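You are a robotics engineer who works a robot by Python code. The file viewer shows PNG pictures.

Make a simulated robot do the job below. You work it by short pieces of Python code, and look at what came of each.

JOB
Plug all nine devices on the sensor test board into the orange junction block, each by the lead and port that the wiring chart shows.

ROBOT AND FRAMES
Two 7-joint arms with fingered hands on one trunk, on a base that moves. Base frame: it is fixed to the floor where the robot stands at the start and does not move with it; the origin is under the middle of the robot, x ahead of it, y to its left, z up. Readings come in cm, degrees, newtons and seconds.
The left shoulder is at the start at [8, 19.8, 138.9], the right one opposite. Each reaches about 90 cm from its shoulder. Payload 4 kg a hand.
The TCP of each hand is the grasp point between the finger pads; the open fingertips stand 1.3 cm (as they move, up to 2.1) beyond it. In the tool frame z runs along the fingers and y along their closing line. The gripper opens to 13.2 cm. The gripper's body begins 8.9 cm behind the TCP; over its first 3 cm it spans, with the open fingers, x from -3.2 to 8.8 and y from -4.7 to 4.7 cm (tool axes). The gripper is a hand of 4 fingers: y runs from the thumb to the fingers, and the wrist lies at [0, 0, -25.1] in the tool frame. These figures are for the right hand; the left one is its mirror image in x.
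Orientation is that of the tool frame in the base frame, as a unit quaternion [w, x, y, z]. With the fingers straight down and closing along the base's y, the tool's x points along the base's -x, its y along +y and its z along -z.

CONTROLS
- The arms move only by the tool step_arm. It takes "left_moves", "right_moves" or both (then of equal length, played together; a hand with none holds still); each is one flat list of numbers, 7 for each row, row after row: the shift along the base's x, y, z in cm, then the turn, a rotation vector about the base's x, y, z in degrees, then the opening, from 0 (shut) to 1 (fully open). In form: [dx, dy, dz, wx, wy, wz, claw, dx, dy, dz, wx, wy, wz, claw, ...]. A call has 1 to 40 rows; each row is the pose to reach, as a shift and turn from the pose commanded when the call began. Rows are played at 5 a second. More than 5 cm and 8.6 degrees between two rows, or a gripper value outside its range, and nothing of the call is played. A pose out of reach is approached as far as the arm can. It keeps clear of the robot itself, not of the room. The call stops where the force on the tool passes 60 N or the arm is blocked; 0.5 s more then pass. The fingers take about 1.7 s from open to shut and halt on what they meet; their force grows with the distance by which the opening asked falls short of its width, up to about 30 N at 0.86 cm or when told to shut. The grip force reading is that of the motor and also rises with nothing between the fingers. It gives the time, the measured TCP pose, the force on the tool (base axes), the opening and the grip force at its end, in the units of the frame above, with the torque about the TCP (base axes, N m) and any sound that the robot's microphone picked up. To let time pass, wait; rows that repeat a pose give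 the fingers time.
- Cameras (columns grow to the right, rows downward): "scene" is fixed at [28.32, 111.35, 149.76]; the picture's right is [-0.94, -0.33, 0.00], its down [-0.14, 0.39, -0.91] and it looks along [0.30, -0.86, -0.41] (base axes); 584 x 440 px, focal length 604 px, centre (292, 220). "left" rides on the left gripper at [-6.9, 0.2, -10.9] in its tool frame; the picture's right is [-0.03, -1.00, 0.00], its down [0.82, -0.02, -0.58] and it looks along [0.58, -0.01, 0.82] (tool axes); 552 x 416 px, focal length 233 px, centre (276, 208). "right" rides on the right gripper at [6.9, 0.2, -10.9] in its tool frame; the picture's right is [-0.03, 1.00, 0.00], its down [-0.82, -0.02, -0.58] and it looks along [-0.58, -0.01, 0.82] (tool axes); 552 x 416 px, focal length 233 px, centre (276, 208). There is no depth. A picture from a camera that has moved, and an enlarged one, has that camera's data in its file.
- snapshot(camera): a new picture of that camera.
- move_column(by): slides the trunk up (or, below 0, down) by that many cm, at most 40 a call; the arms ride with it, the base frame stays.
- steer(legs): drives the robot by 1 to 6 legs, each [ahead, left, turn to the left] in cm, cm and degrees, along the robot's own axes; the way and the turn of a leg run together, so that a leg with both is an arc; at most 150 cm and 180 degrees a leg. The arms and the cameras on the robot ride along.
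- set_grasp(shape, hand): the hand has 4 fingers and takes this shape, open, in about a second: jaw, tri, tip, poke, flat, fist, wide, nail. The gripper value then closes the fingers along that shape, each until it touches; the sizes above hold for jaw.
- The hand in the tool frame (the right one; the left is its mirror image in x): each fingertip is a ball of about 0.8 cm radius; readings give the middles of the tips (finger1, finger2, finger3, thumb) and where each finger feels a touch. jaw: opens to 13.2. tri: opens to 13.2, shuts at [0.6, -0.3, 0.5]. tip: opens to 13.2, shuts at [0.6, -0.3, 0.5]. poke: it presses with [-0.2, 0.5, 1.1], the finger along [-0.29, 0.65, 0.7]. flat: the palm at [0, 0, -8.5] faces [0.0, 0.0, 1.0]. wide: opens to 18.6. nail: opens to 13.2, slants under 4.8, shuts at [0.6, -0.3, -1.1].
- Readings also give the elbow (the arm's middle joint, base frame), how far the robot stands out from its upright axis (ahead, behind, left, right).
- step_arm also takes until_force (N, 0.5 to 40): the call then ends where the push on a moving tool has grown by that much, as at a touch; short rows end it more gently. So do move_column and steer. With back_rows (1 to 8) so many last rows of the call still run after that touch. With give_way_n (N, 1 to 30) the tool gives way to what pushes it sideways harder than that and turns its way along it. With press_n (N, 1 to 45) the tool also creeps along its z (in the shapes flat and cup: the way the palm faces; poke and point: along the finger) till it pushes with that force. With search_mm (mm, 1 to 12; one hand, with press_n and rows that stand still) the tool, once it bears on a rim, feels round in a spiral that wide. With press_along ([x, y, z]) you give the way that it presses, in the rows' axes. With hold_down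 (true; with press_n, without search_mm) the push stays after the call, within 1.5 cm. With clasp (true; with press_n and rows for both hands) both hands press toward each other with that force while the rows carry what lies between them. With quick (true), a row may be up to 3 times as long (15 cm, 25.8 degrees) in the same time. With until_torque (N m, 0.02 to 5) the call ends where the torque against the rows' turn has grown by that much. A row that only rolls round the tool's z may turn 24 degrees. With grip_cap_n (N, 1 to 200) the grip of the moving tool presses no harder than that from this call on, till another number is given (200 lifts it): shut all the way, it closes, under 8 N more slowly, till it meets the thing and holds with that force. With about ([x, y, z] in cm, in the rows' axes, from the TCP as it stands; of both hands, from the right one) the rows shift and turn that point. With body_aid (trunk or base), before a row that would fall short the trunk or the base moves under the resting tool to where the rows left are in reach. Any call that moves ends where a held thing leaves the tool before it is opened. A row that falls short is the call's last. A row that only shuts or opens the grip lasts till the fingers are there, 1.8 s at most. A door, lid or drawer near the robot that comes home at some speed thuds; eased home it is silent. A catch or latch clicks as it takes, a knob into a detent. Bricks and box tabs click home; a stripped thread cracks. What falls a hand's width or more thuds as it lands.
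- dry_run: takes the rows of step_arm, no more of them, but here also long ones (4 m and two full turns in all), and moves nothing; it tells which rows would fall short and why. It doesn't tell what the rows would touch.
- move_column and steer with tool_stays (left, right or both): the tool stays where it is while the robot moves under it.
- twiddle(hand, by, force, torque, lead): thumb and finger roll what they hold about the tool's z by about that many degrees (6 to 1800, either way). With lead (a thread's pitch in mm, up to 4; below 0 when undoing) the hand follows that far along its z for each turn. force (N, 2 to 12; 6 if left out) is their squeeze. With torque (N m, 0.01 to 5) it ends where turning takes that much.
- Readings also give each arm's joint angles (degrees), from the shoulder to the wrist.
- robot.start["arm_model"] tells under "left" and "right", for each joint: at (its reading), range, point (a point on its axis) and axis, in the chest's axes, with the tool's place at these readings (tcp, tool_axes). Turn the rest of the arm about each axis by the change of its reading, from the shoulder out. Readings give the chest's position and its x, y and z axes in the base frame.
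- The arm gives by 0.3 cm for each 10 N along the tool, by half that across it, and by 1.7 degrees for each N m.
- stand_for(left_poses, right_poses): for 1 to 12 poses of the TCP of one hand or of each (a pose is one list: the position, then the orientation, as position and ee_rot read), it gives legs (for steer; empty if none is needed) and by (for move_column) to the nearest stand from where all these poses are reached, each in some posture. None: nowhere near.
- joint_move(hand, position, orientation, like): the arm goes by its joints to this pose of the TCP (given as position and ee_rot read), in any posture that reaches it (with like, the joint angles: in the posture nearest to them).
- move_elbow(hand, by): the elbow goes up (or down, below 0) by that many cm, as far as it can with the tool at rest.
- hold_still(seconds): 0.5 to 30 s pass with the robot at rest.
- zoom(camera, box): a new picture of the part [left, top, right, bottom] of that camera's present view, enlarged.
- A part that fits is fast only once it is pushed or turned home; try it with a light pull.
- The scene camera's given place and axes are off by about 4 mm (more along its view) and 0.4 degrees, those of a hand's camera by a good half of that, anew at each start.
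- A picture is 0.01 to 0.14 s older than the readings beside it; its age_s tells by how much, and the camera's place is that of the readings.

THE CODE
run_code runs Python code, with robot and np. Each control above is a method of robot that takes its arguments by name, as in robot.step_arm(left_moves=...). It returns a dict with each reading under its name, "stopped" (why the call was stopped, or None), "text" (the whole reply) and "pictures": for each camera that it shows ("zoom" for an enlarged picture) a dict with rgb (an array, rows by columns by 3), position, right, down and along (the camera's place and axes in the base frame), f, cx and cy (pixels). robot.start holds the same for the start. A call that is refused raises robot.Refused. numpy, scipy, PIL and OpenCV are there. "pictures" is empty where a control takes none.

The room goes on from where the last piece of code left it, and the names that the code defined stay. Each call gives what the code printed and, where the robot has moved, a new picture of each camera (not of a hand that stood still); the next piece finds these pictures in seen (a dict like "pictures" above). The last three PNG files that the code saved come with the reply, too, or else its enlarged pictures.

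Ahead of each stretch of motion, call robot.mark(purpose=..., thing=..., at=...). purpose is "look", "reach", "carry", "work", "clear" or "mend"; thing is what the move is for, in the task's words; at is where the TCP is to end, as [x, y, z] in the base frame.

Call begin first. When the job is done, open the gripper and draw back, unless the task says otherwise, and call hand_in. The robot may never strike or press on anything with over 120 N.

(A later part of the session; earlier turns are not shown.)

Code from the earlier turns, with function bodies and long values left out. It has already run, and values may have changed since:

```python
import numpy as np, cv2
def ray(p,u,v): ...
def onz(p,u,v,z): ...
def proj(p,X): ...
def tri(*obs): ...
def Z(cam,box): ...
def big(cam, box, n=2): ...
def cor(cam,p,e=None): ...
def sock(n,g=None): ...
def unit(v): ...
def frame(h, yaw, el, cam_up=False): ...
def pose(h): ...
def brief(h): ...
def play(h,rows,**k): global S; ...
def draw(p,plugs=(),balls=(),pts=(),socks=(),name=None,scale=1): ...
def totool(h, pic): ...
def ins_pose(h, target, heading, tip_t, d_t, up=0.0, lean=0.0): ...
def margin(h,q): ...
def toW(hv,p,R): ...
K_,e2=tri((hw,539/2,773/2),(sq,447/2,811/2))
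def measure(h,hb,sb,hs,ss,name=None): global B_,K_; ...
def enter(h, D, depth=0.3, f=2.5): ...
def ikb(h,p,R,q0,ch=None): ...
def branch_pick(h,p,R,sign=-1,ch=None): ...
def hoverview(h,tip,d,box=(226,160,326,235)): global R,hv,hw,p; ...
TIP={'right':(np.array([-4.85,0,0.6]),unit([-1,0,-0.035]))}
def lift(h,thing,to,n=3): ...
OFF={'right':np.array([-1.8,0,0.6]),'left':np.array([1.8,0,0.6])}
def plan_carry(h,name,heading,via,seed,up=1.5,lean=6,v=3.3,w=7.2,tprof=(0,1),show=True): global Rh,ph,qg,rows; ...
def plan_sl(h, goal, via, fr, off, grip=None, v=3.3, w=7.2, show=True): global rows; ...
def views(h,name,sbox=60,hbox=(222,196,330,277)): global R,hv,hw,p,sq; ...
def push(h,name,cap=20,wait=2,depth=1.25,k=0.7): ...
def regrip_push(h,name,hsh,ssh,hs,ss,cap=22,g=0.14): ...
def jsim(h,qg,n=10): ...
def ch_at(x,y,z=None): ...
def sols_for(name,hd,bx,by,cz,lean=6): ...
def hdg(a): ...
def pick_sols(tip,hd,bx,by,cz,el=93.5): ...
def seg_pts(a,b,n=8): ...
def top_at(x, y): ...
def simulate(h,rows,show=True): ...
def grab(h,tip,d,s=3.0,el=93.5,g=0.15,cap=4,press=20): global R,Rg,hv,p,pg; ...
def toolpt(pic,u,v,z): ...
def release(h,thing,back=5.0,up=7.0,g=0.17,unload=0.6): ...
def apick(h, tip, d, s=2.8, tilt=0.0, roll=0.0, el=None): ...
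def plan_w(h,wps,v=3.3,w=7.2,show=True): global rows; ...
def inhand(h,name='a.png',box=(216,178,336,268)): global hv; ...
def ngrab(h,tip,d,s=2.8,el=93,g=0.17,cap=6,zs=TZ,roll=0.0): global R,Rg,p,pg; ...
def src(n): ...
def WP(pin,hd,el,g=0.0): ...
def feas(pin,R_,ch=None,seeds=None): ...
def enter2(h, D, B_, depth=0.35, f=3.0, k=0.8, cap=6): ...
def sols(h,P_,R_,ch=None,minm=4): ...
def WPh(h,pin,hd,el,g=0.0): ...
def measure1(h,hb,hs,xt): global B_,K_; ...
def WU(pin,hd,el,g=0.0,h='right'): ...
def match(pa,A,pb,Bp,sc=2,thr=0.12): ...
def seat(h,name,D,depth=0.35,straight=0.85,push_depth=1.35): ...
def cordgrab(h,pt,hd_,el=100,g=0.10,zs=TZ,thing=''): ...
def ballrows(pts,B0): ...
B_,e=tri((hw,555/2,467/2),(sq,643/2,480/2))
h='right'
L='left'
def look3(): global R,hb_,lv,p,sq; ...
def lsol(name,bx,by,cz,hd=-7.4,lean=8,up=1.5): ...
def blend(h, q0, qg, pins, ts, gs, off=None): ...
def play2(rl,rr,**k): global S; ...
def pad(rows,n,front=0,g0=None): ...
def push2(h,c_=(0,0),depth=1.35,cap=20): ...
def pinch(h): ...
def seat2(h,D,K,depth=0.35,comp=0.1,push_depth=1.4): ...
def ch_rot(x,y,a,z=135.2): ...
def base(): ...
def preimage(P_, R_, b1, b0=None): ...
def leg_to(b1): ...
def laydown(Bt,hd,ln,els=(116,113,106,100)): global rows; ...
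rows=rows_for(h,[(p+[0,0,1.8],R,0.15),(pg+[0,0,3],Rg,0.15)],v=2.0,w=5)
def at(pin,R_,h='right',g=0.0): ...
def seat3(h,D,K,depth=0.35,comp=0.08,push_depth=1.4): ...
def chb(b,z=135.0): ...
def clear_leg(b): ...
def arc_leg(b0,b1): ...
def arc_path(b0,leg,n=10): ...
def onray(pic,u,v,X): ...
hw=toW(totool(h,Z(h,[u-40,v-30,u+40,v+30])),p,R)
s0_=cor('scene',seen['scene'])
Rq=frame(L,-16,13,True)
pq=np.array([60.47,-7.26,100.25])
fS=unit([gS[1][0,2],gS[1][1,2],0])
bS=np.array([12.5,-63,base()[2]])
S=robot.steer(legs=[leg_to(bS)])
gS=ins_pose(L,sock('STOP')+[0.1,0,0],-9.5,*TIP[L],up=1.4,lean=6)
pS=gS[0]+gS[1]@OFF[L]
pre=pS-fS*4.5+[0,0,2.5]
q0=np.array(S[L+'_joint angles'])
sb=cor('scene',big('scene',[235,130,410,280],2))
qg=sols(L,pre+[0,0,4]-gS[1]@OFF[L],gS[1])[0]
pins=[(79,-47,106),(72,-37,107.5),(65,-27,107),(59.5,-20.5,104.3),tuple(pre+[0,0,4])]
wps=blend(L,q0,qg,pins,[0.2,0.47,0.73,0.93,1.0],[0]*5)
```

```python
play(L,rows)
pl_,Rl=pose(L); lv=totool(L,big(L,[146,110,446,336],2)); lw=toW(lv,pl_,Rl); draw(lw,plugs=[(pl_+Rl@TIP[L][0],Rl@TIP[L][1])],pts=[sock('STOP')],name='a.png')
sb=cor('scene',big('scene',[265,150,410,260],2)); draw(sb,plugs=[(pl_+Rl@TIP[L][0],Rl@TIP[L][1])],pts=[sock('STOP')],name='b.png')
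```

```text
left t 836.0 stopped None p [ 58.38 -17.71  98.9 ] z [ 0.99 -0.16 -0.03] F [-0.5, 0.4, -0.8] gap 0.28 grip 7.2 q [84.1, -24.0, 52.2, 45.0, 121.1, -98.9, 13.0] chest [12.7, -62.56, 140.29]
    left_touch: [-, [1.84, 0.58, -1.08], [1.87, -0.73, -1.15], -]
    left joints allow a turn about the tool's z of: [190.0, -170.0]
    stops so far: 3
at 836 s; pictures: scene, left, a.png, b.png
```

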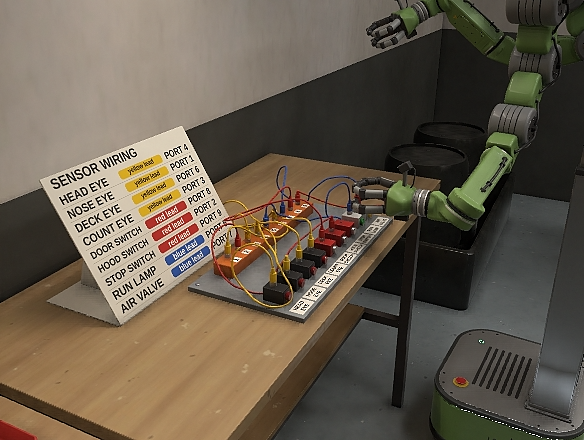

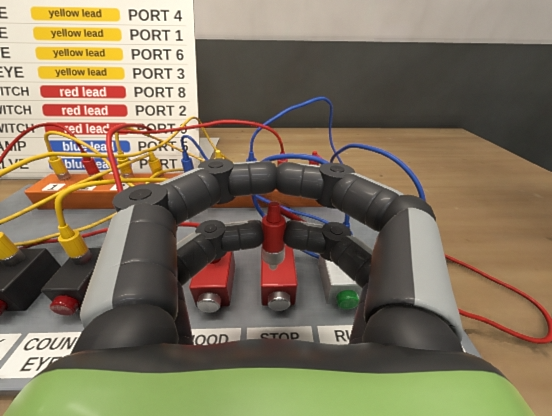

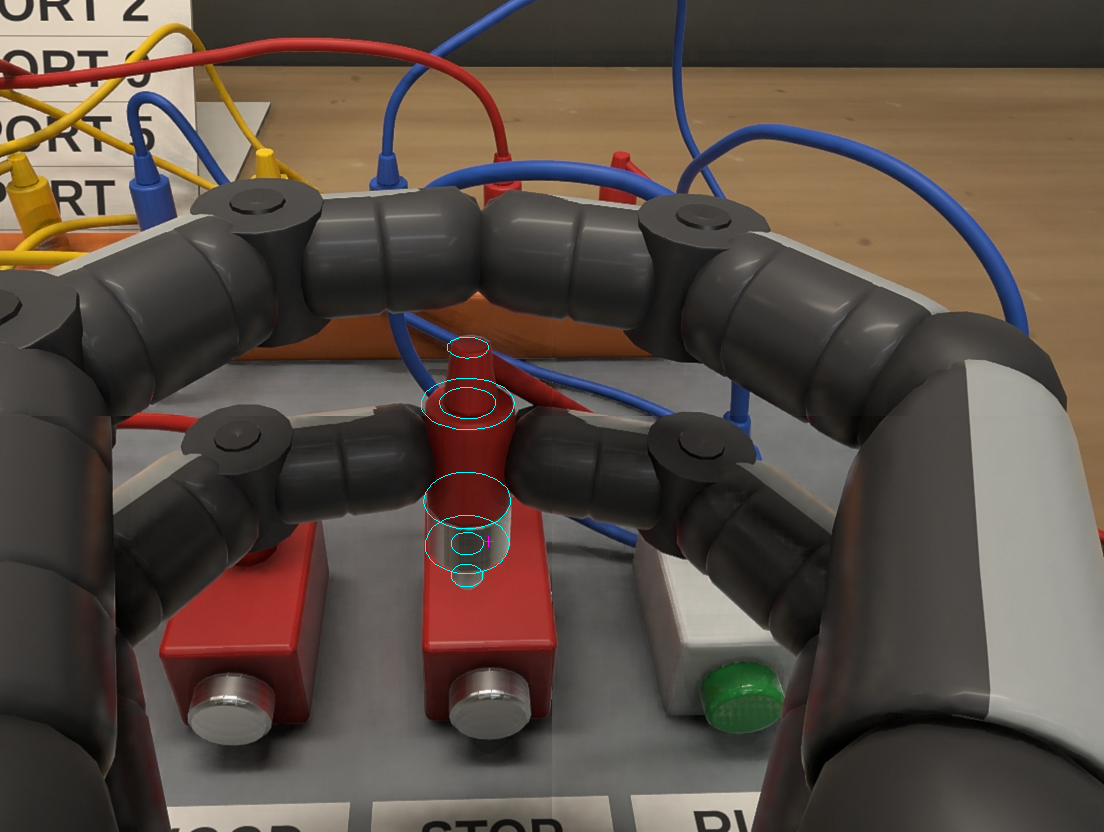

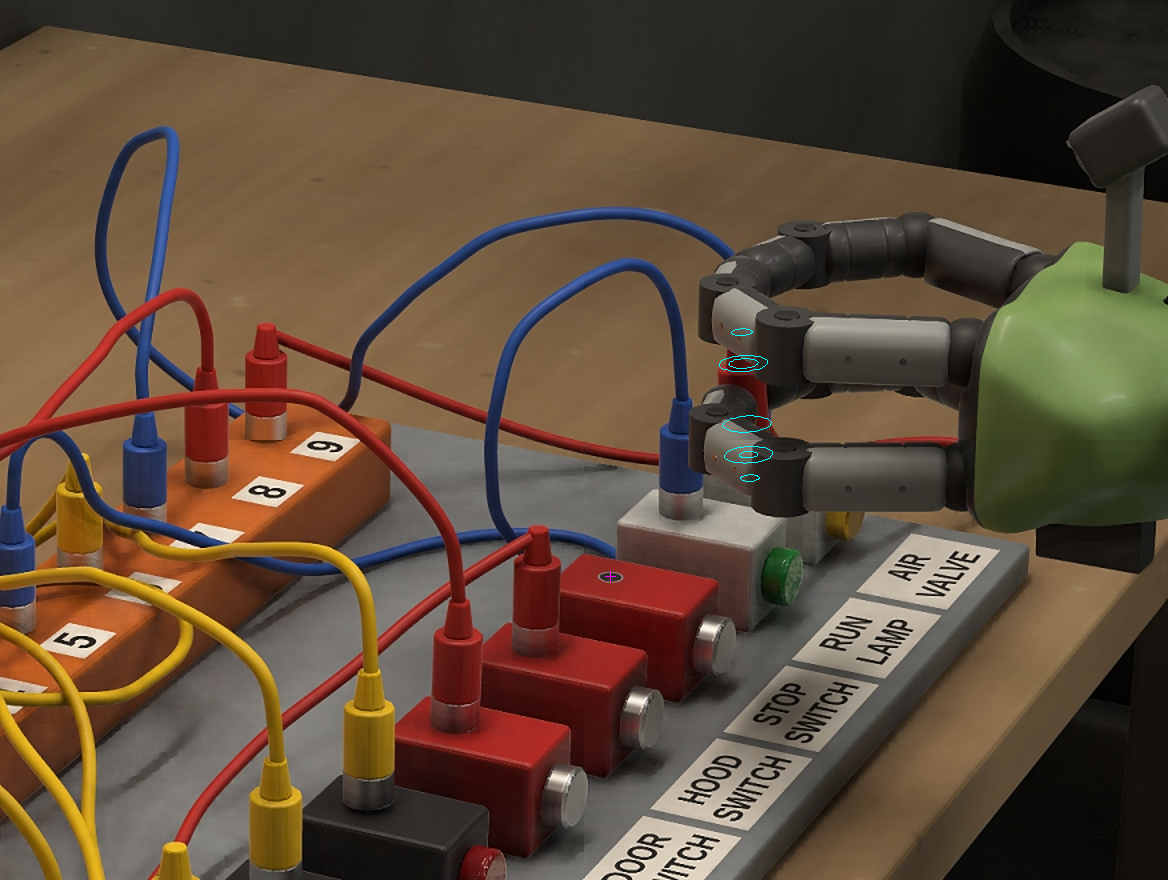

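```python
p,R=pose(h); hf=toW(totool(h,robot.snapshot(camera=h)['pictures'][h]),p,R); print(proj(hf,np.array([59,-25,92.])))
draw(toW(totool(h,big(h,[0,110,160,260],2)),p,R),name='c.png')
sq=cor('scene',Z('scene',[335,180,385,218])); draw(sq,name='b.png',scale=2)
draw(totool(L,Z(L,[266,190,386,280])),name='a.png',scale=2)
```

```text
[ 77.94 207.85]
at 836 s; pictures: c.png, b.png, a.png
```

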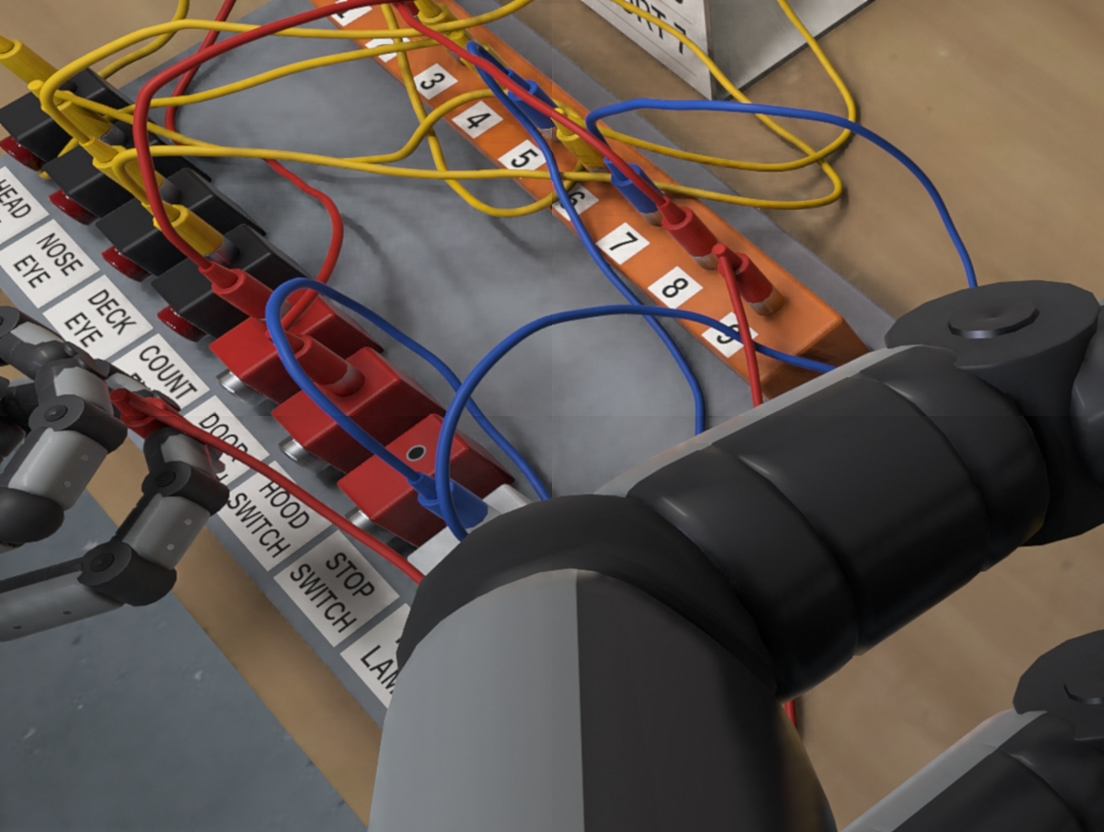

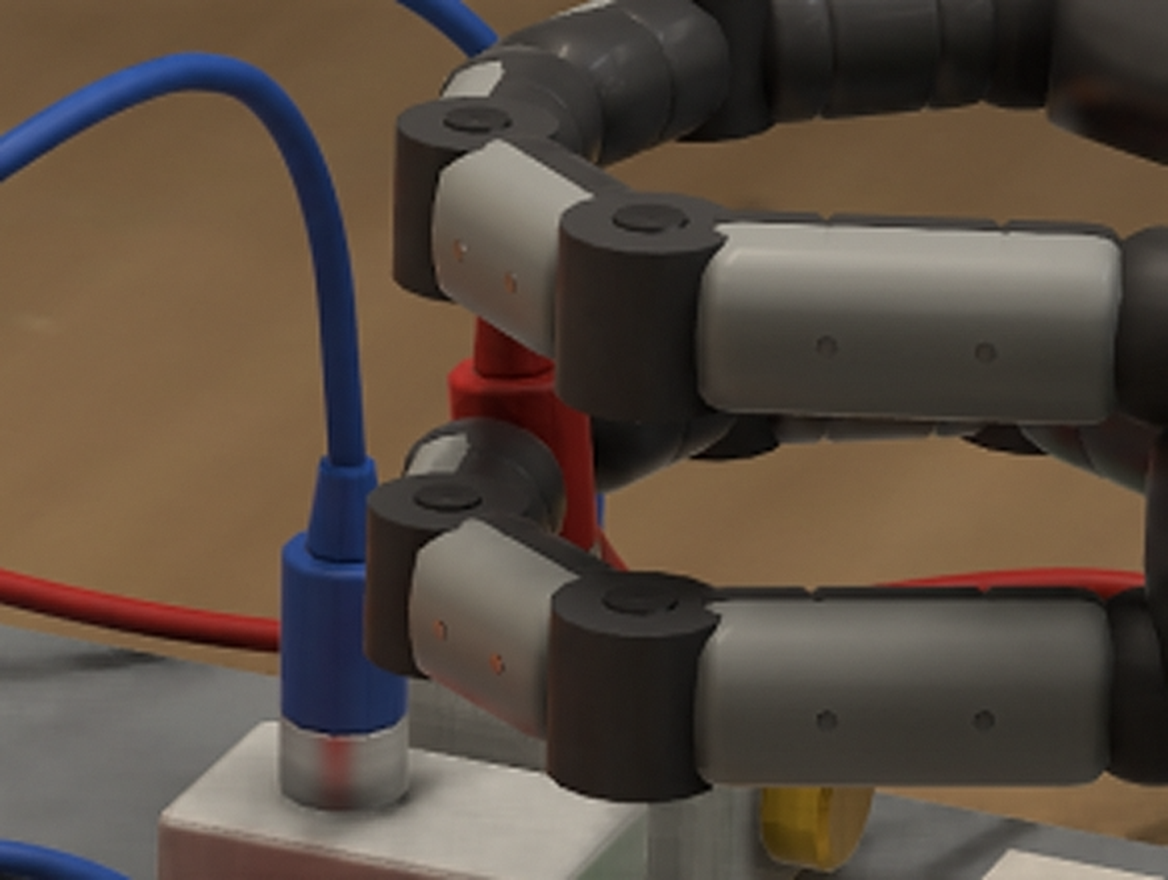

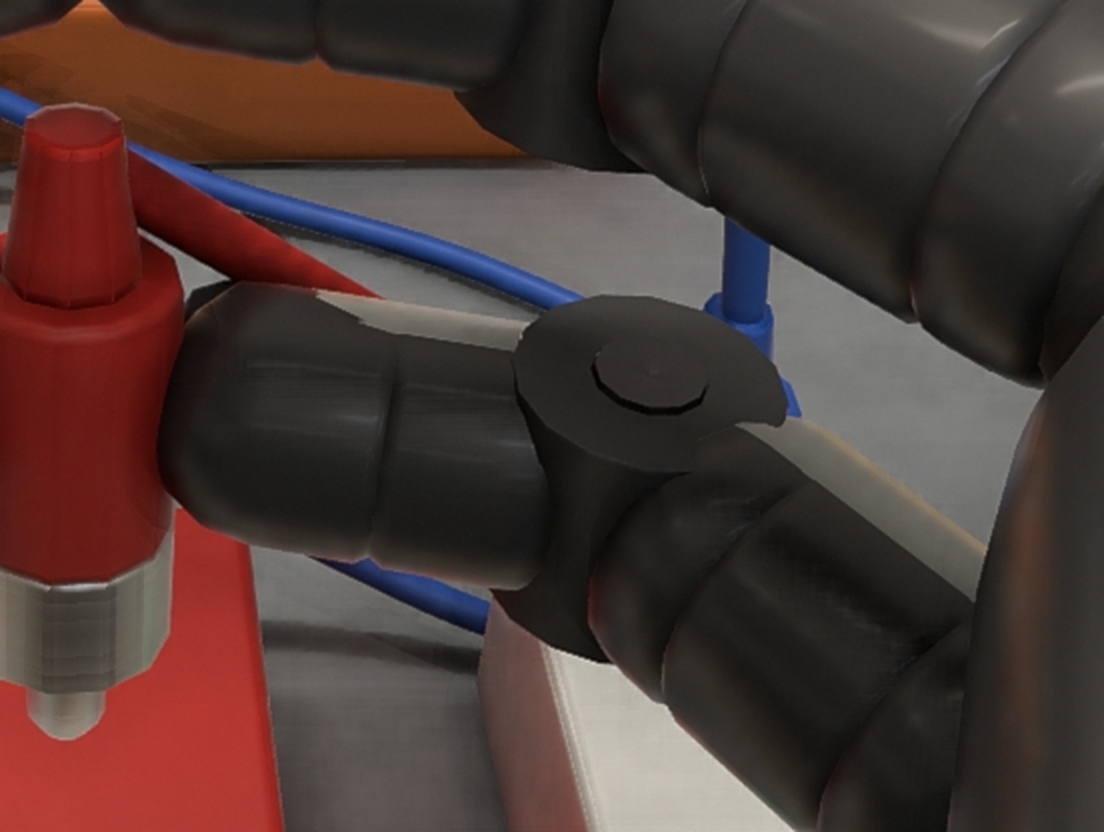

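```python
TIP[L]=(np.array([4.68,-0.01,-1.37]),unit([1,0,-0.08]))
gS=ins_pose(L,sock('STOP')+[0.1,0,0],-9.5,*TIP[L],up=1.3,lean=6); pS=gS[0]+gS[1]@OFF[L]
wps=[at(pS-fS*1.8+[0,0,1.3],gS[1],L),at(pS-fS*0.3+[0,0,0.5],gS[1],L),(gS[0],gS[1],0)]
plan_w(L,wps,v=1.1,show=False); play(L,np.vstack([rows,rows[-1:]]))
views(L,'STOP',sbox=50,hbox=(218,205,334,292)); draw(hw,plugs=[(p+R@TIP[L][0],R@TIP[L][1])],pts=[sock('STOP')],name='a.png',scale=2)
pr_,Rr=pose(h); u,v=proj(toW(totool(h,hf),pr_,Rr),sock('STOP')+[0,0,2]); rw=toW(totool(h,Z(h,[u-35,v-26,u+35,v+26])),pr_,Rr); draw(rw,pts=[sock('STOP')],name='c.png',scale=2)
```

```text
7 rows every row is in reach
left t 837.9 stopped None p [ 62.99 -19.    96.06] z [ 0.99 -0.17 -0.02] F [-0.2, -0.2, -0.2] gap 0.28 grip 6.9 q [75.9, -17.6, 45.7, 40.5, 121.0, -89.9, 4.6] chest [12.71, -62.56, 140.29]
    left_touch: [-, [1.77, 0.56, -1.08], [1.89, -0.68, -1.12], -]
    left joints allow a turn about the tool's z of: [180.0, -180.0]
    stops so far: 3
at 838 s; pictures: scene, left, b.png, a.png, c.png
```

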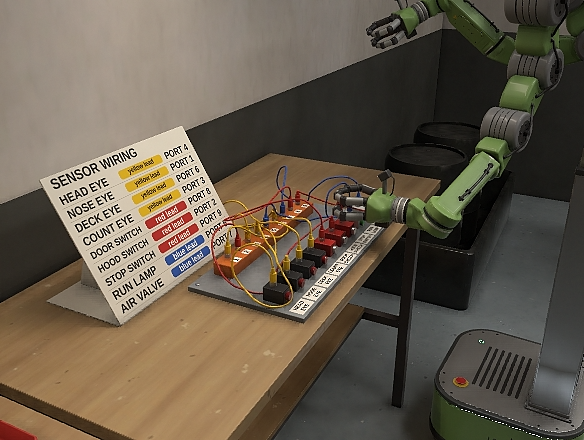

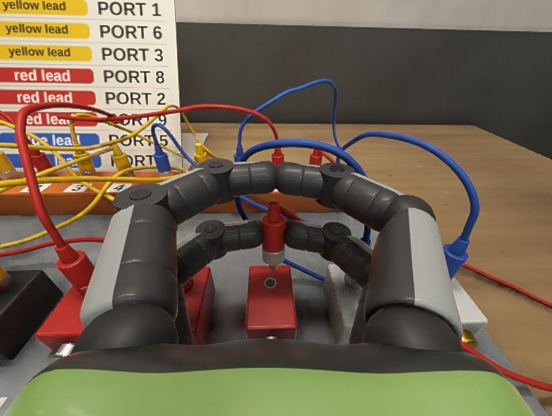

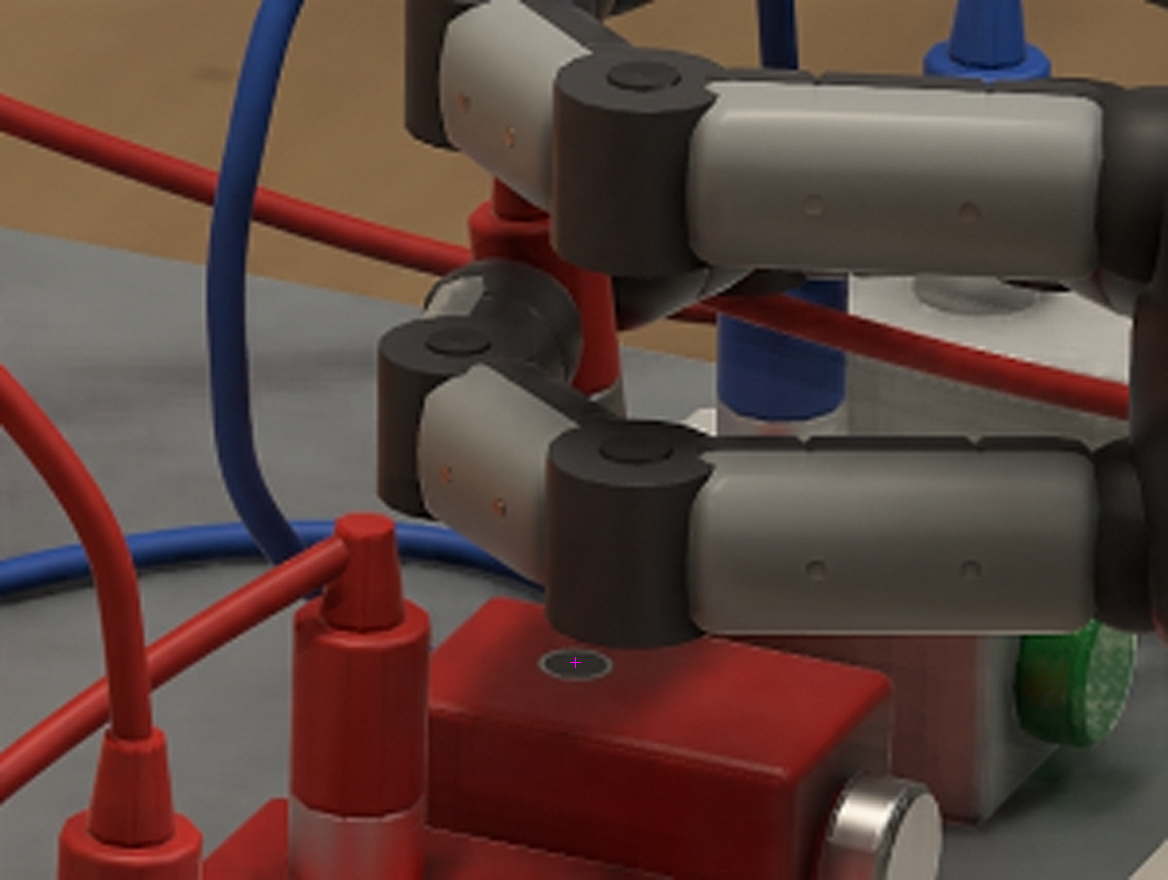

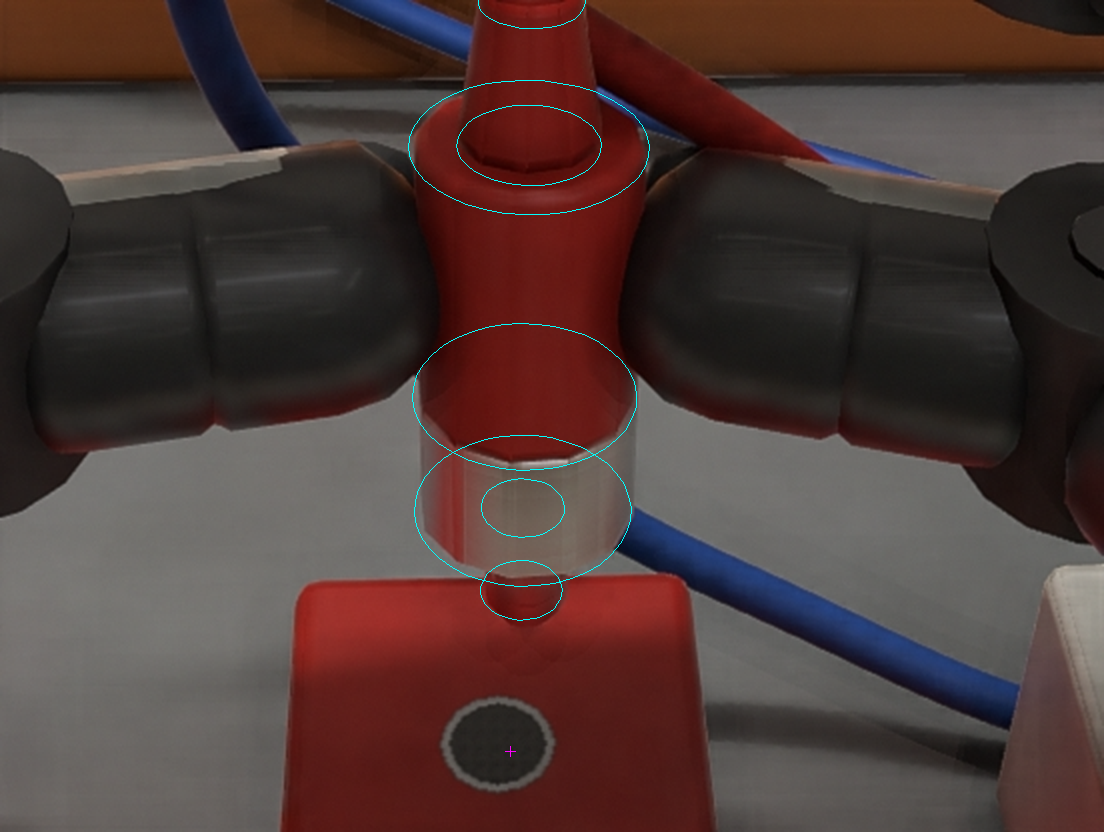

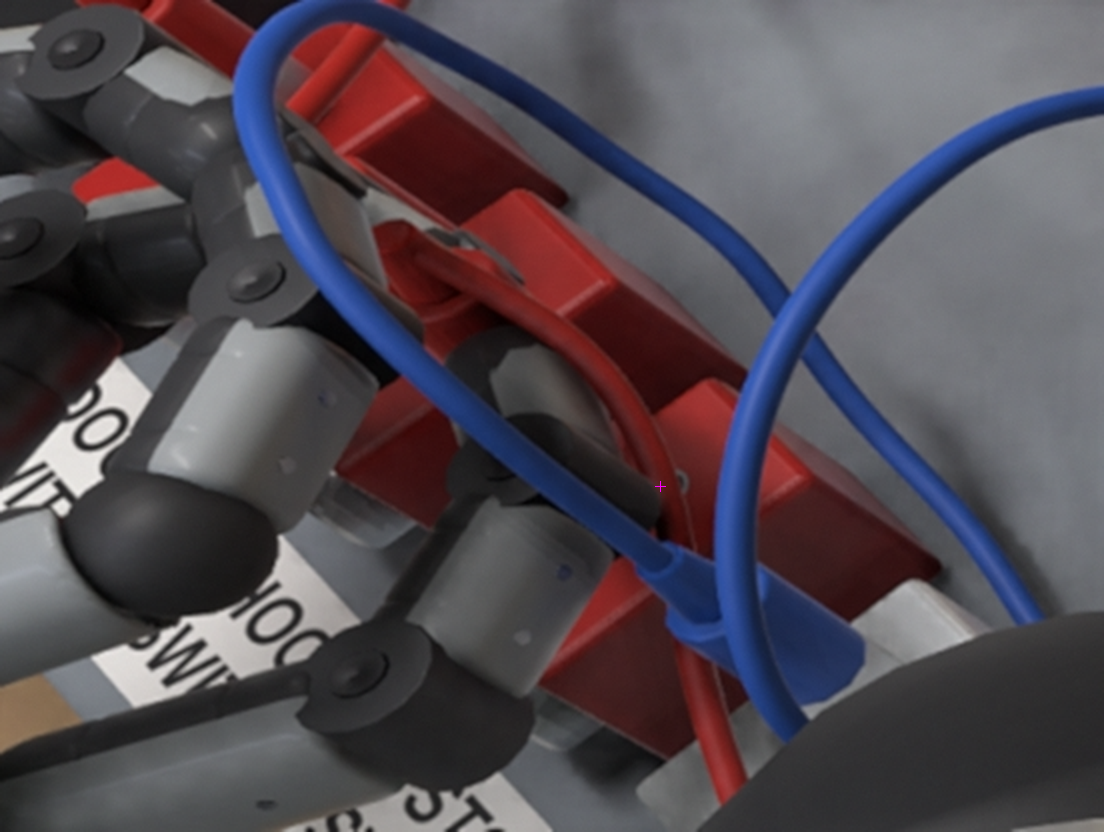

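```python
D=measure1(L,(522,586),(498,744),4.42)
Ks,e=tri((hw,498/2,744/2),(sq,575/2,664/2)); print('socket by two cams',Ks,e,'pinch',pinch(L))
top,e=tri((hw,529/2,143/2),(sq,537/2,222/2)); print('barrel top',top,e,R.T@(top-p))
dd=unit(B_-top); print('axis',dd,np.linalg.norm(B_-top))
draw(sq,plugs=[(B_+dd*0.27,dd)],pts=[K_],name='b.png',scale=2)
```

```text
ball tool [ 4.42 -0.01 -1.31] ball [ 61.59 -18.77  91.67] socket [ 61.42 -18.6   90.22] diff [-0.17  0.18 -1.45]
socket by two cams [ 61.36 -18.59  90.27] [0.03, 0.03] pinch [ 61.82 -18.82  94.33]
barrel top [ 62.01 -18.84  95.05] [0.08, 0.08] [ 1.04 -0.01 -0.97]
axis [-0.12  0.02 -0.99] 3.400925812976989
at 838 s; pictures: b.png
```

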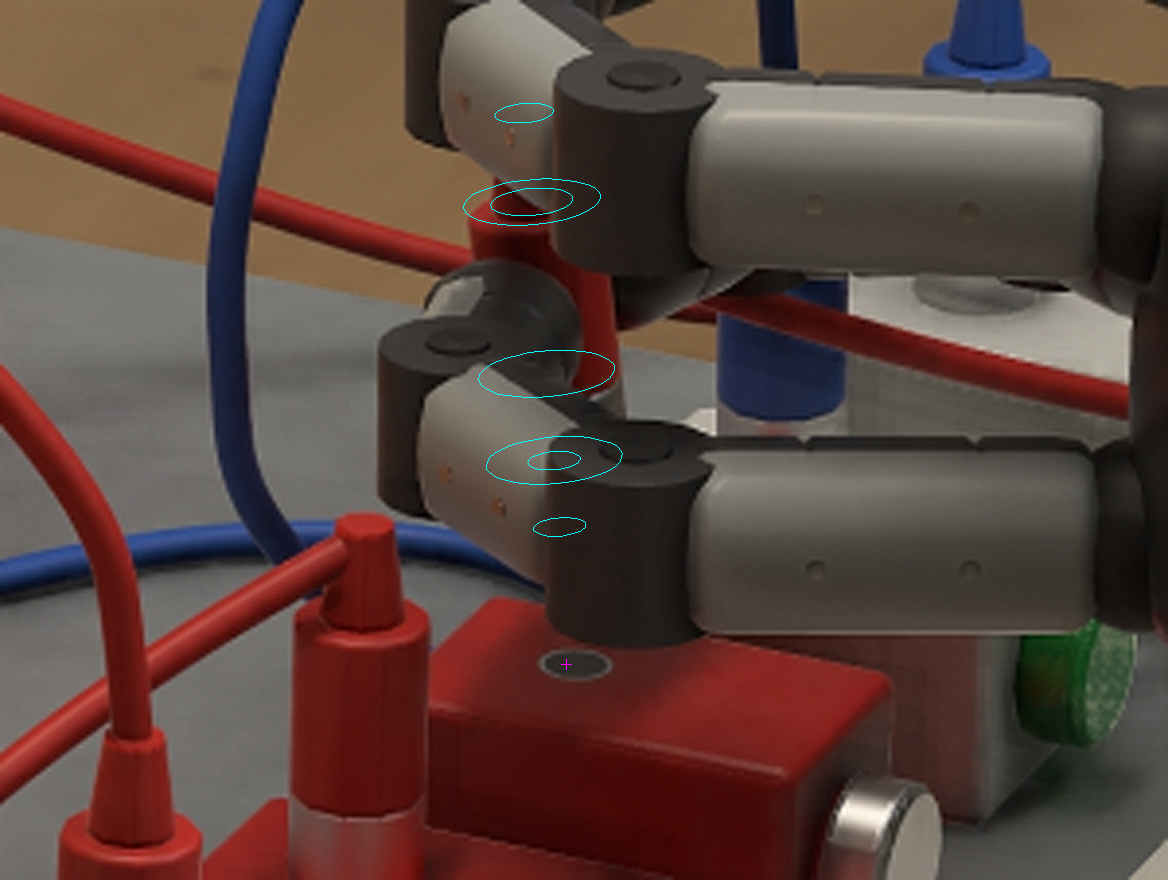

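```python
robot.mark(purpose='work',thing='red plug into the STOP SWITCH',at=[62.55,-18.8,93.8])
D=np.array([-0.19,0.18,-1.45]); p0=pose(L)[0]; z0=D[2]+0.27
play(L,[[D[0]*.7,D[1]*.7,(z0+0.4)*0.55,0,0,0,0],[D[0],D[1],z0+0.4,0,0,0,0]])
e=np.array([D[0],D[1],z0+0.4])-(pose(L)[0]-p0); print('residual',e)
play(L,[[e[0]*.5,e[1]*.5,e[2]*0.5-z,0,0,0,0] for z in (0.2,0.4,0.55,0.68)],until_force=3.0)
print(pose(L)[0]-p0,z0,K_-pinch(L))
views(L,'STOP',sbox=50,hbox=(218,205,334,292))
```

```text
left t 838.8 stopped None p [ 62.77 -18.98  95.19] z [ 0.99 -0.17 -0.02] F [0.1, -0.7, -0.4] gap 0.28 grip 6.7 q [76.5, -16.0, 44.1, 39.1, 121.5, -90.7, 3.6] chest [12.71, -62.54, 140.29]
    left_touch: [-, [1.78, 0.61, -1.03], [1.88, -0.72, -1.05], -]
    left joints allow a turn about the tool's z of: [180.0, -180.0]
    stops so far: 3
residual [0.03 0.16 0.09]
left t 839.8 stopped None p [ 62.83 -18.94  94.71] z [ 0.99 -0.17 -0.02] F [0.5, -0.1, 1.9] gap 0.29 grip 7.2 q [76.3, -14.8, 42.8, 38.2, 121.8, -90.5, 2.4] chest [12.7, -62.58, 140.3]
    left_touch: [-, [1.91, 0.59, -1.1], [1.92, -0.71, -1.07], -]
    left joints allow a turn about the tool's z of: [180.0, -180.0]
    stops so far: 3
[-0.16  0.06 -1.35] -1.18 [-0.23  0.17 -2.76]
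at 840 s; pictures: scene, left, a.png, b.png
```

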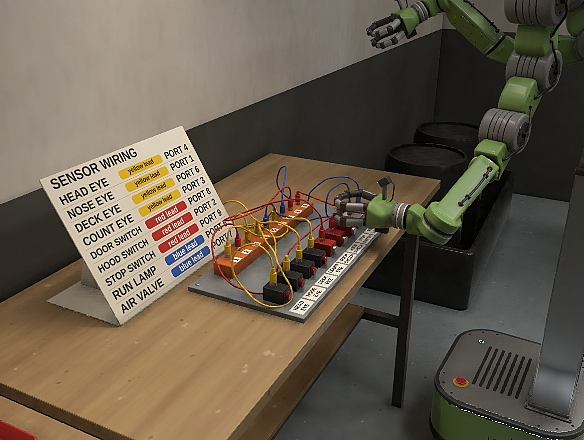

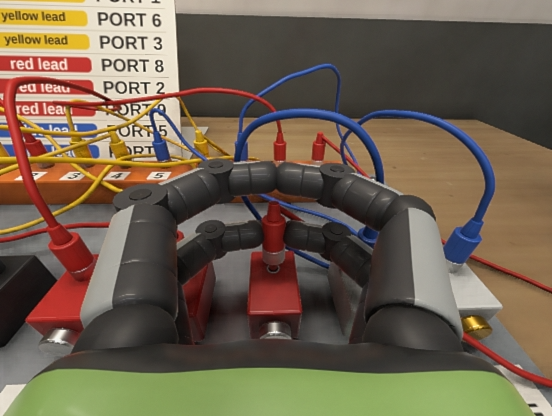

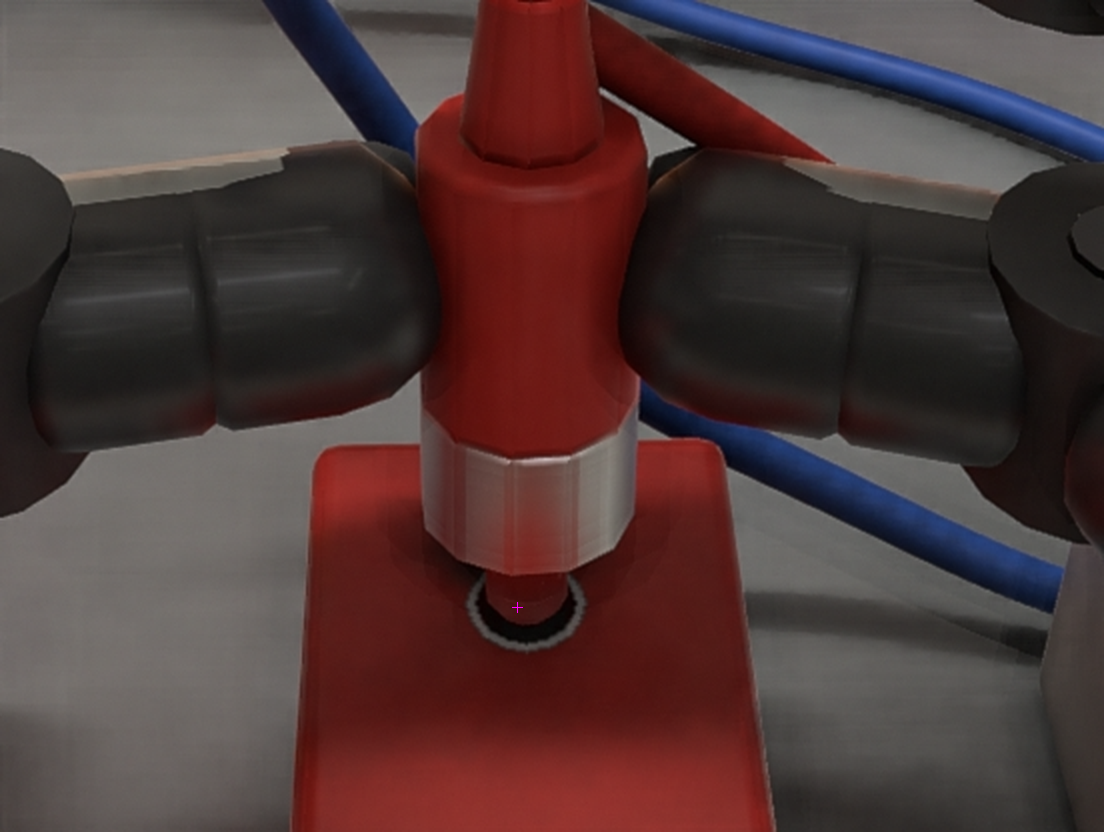

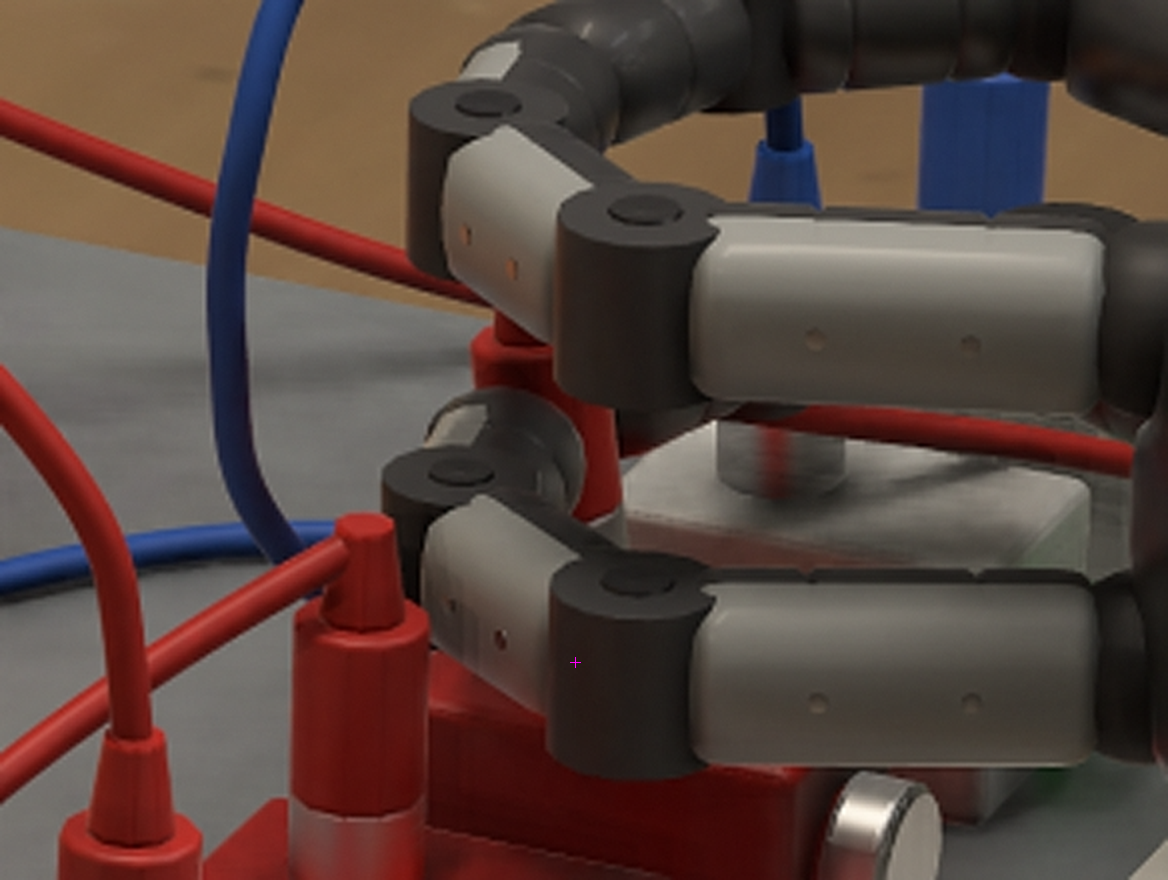

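```python
c_=-fS*0.33; p0=pose(L)[0]
play(L,[[c_[0]*a,c_[1]*a,-0.12*a,0,0,0,0] for a in (0.35,0.7,1.0)])
print(pose(L)[0]-p0,K_-pinch(L)); views(L,'STOP',sbox=50,hbox=(218,205,334,292))
```

```text
left t 840.9 stopped None p [ 62.55 -18.84  94.55] z [ 0.99 -0.17 -0.02] F [0.7, -0.4, 3.0] gap 0.29 grip 7.3 q [76.8, -14.9, 42.7, 38.2, 121.8, -91.2, 2.5] chest [12.69, -62.59, 140.29]
    left_touch: [-, [1.76, 0.58, -1.14], [1.79, -0.71, -1.02], -]
    left joints allow a turn about the tool's z of: [180.0, -180.0]
    stops so far: 3
[-0.28  0.1  -0.16] [ 0.02  0.04 -2.6 ]
at 841 s; pictures: scene, left, a.png, b.png
```

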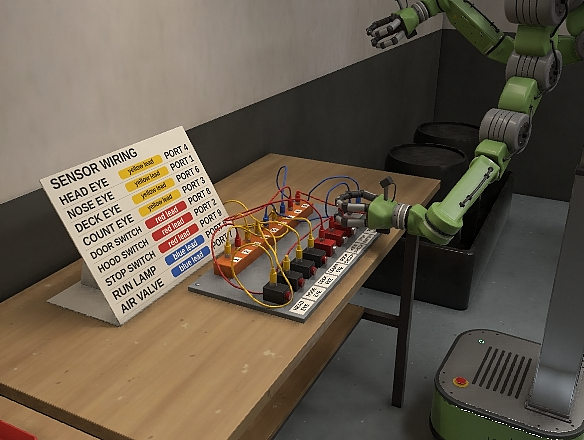

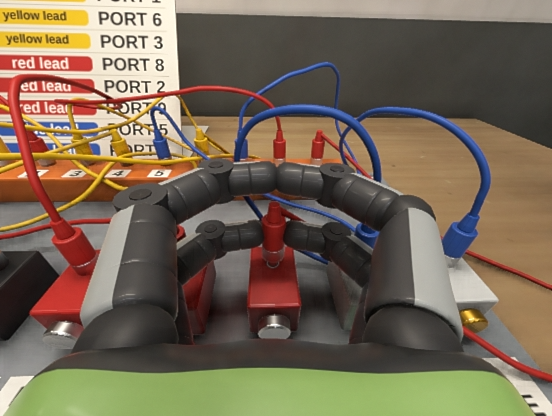

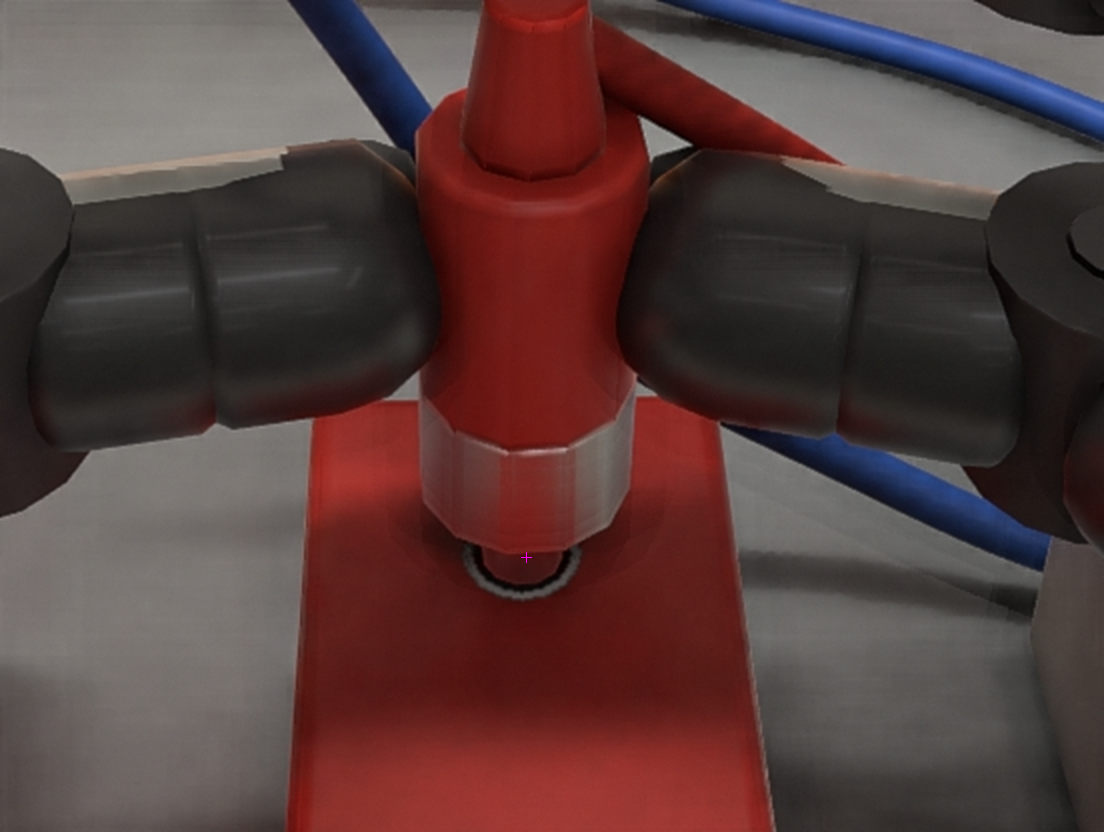

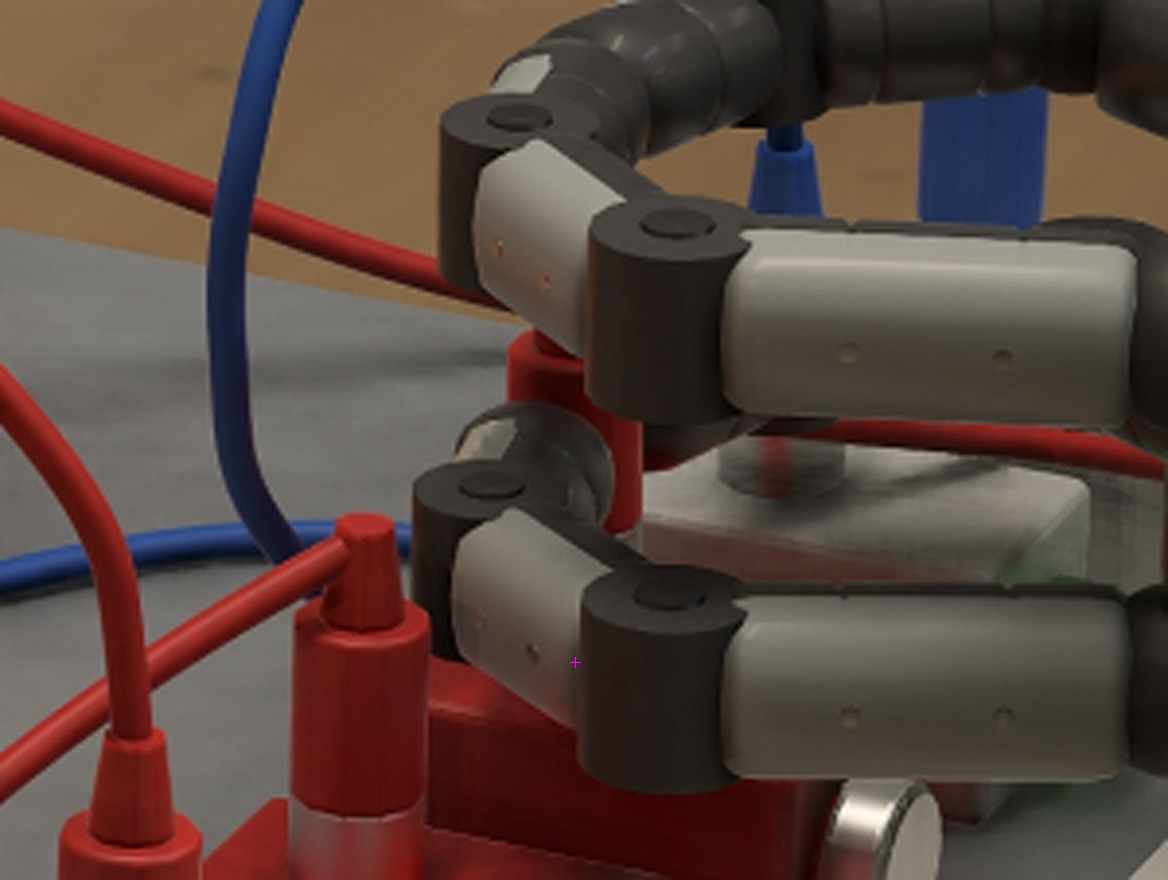

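```python
ok=push2(L,(-0.14,0.02),depth=1.25); print(ok)
views(L,'STOP',sbox=50,hbox=(218,205,334,292))
```

```text
left t 842.8 stopped None p [ 62.34 -18.88  93.74] z [ 0.99 -0.17 -0.02] F [1.2, -1.1, 11.8] gap 0.2 grip 20.2 q [77.1, -12.8, 40.5, 36.5, 122.4, -91.8, 0.9] chest [12.65, -62.89, 140.27]
    left_touch: [-, [1.8, 0.61, -1.13], [1.77, -0.74, -1.16], -]
    left joints allow a turn about the tool's z of: [180.0, -180.0]
    heard: snap
    stops so far: 3
moved [-0.21 -0.04 -0.81]
True
at 843 s; pictures: scene, left, a.png, b.png
```

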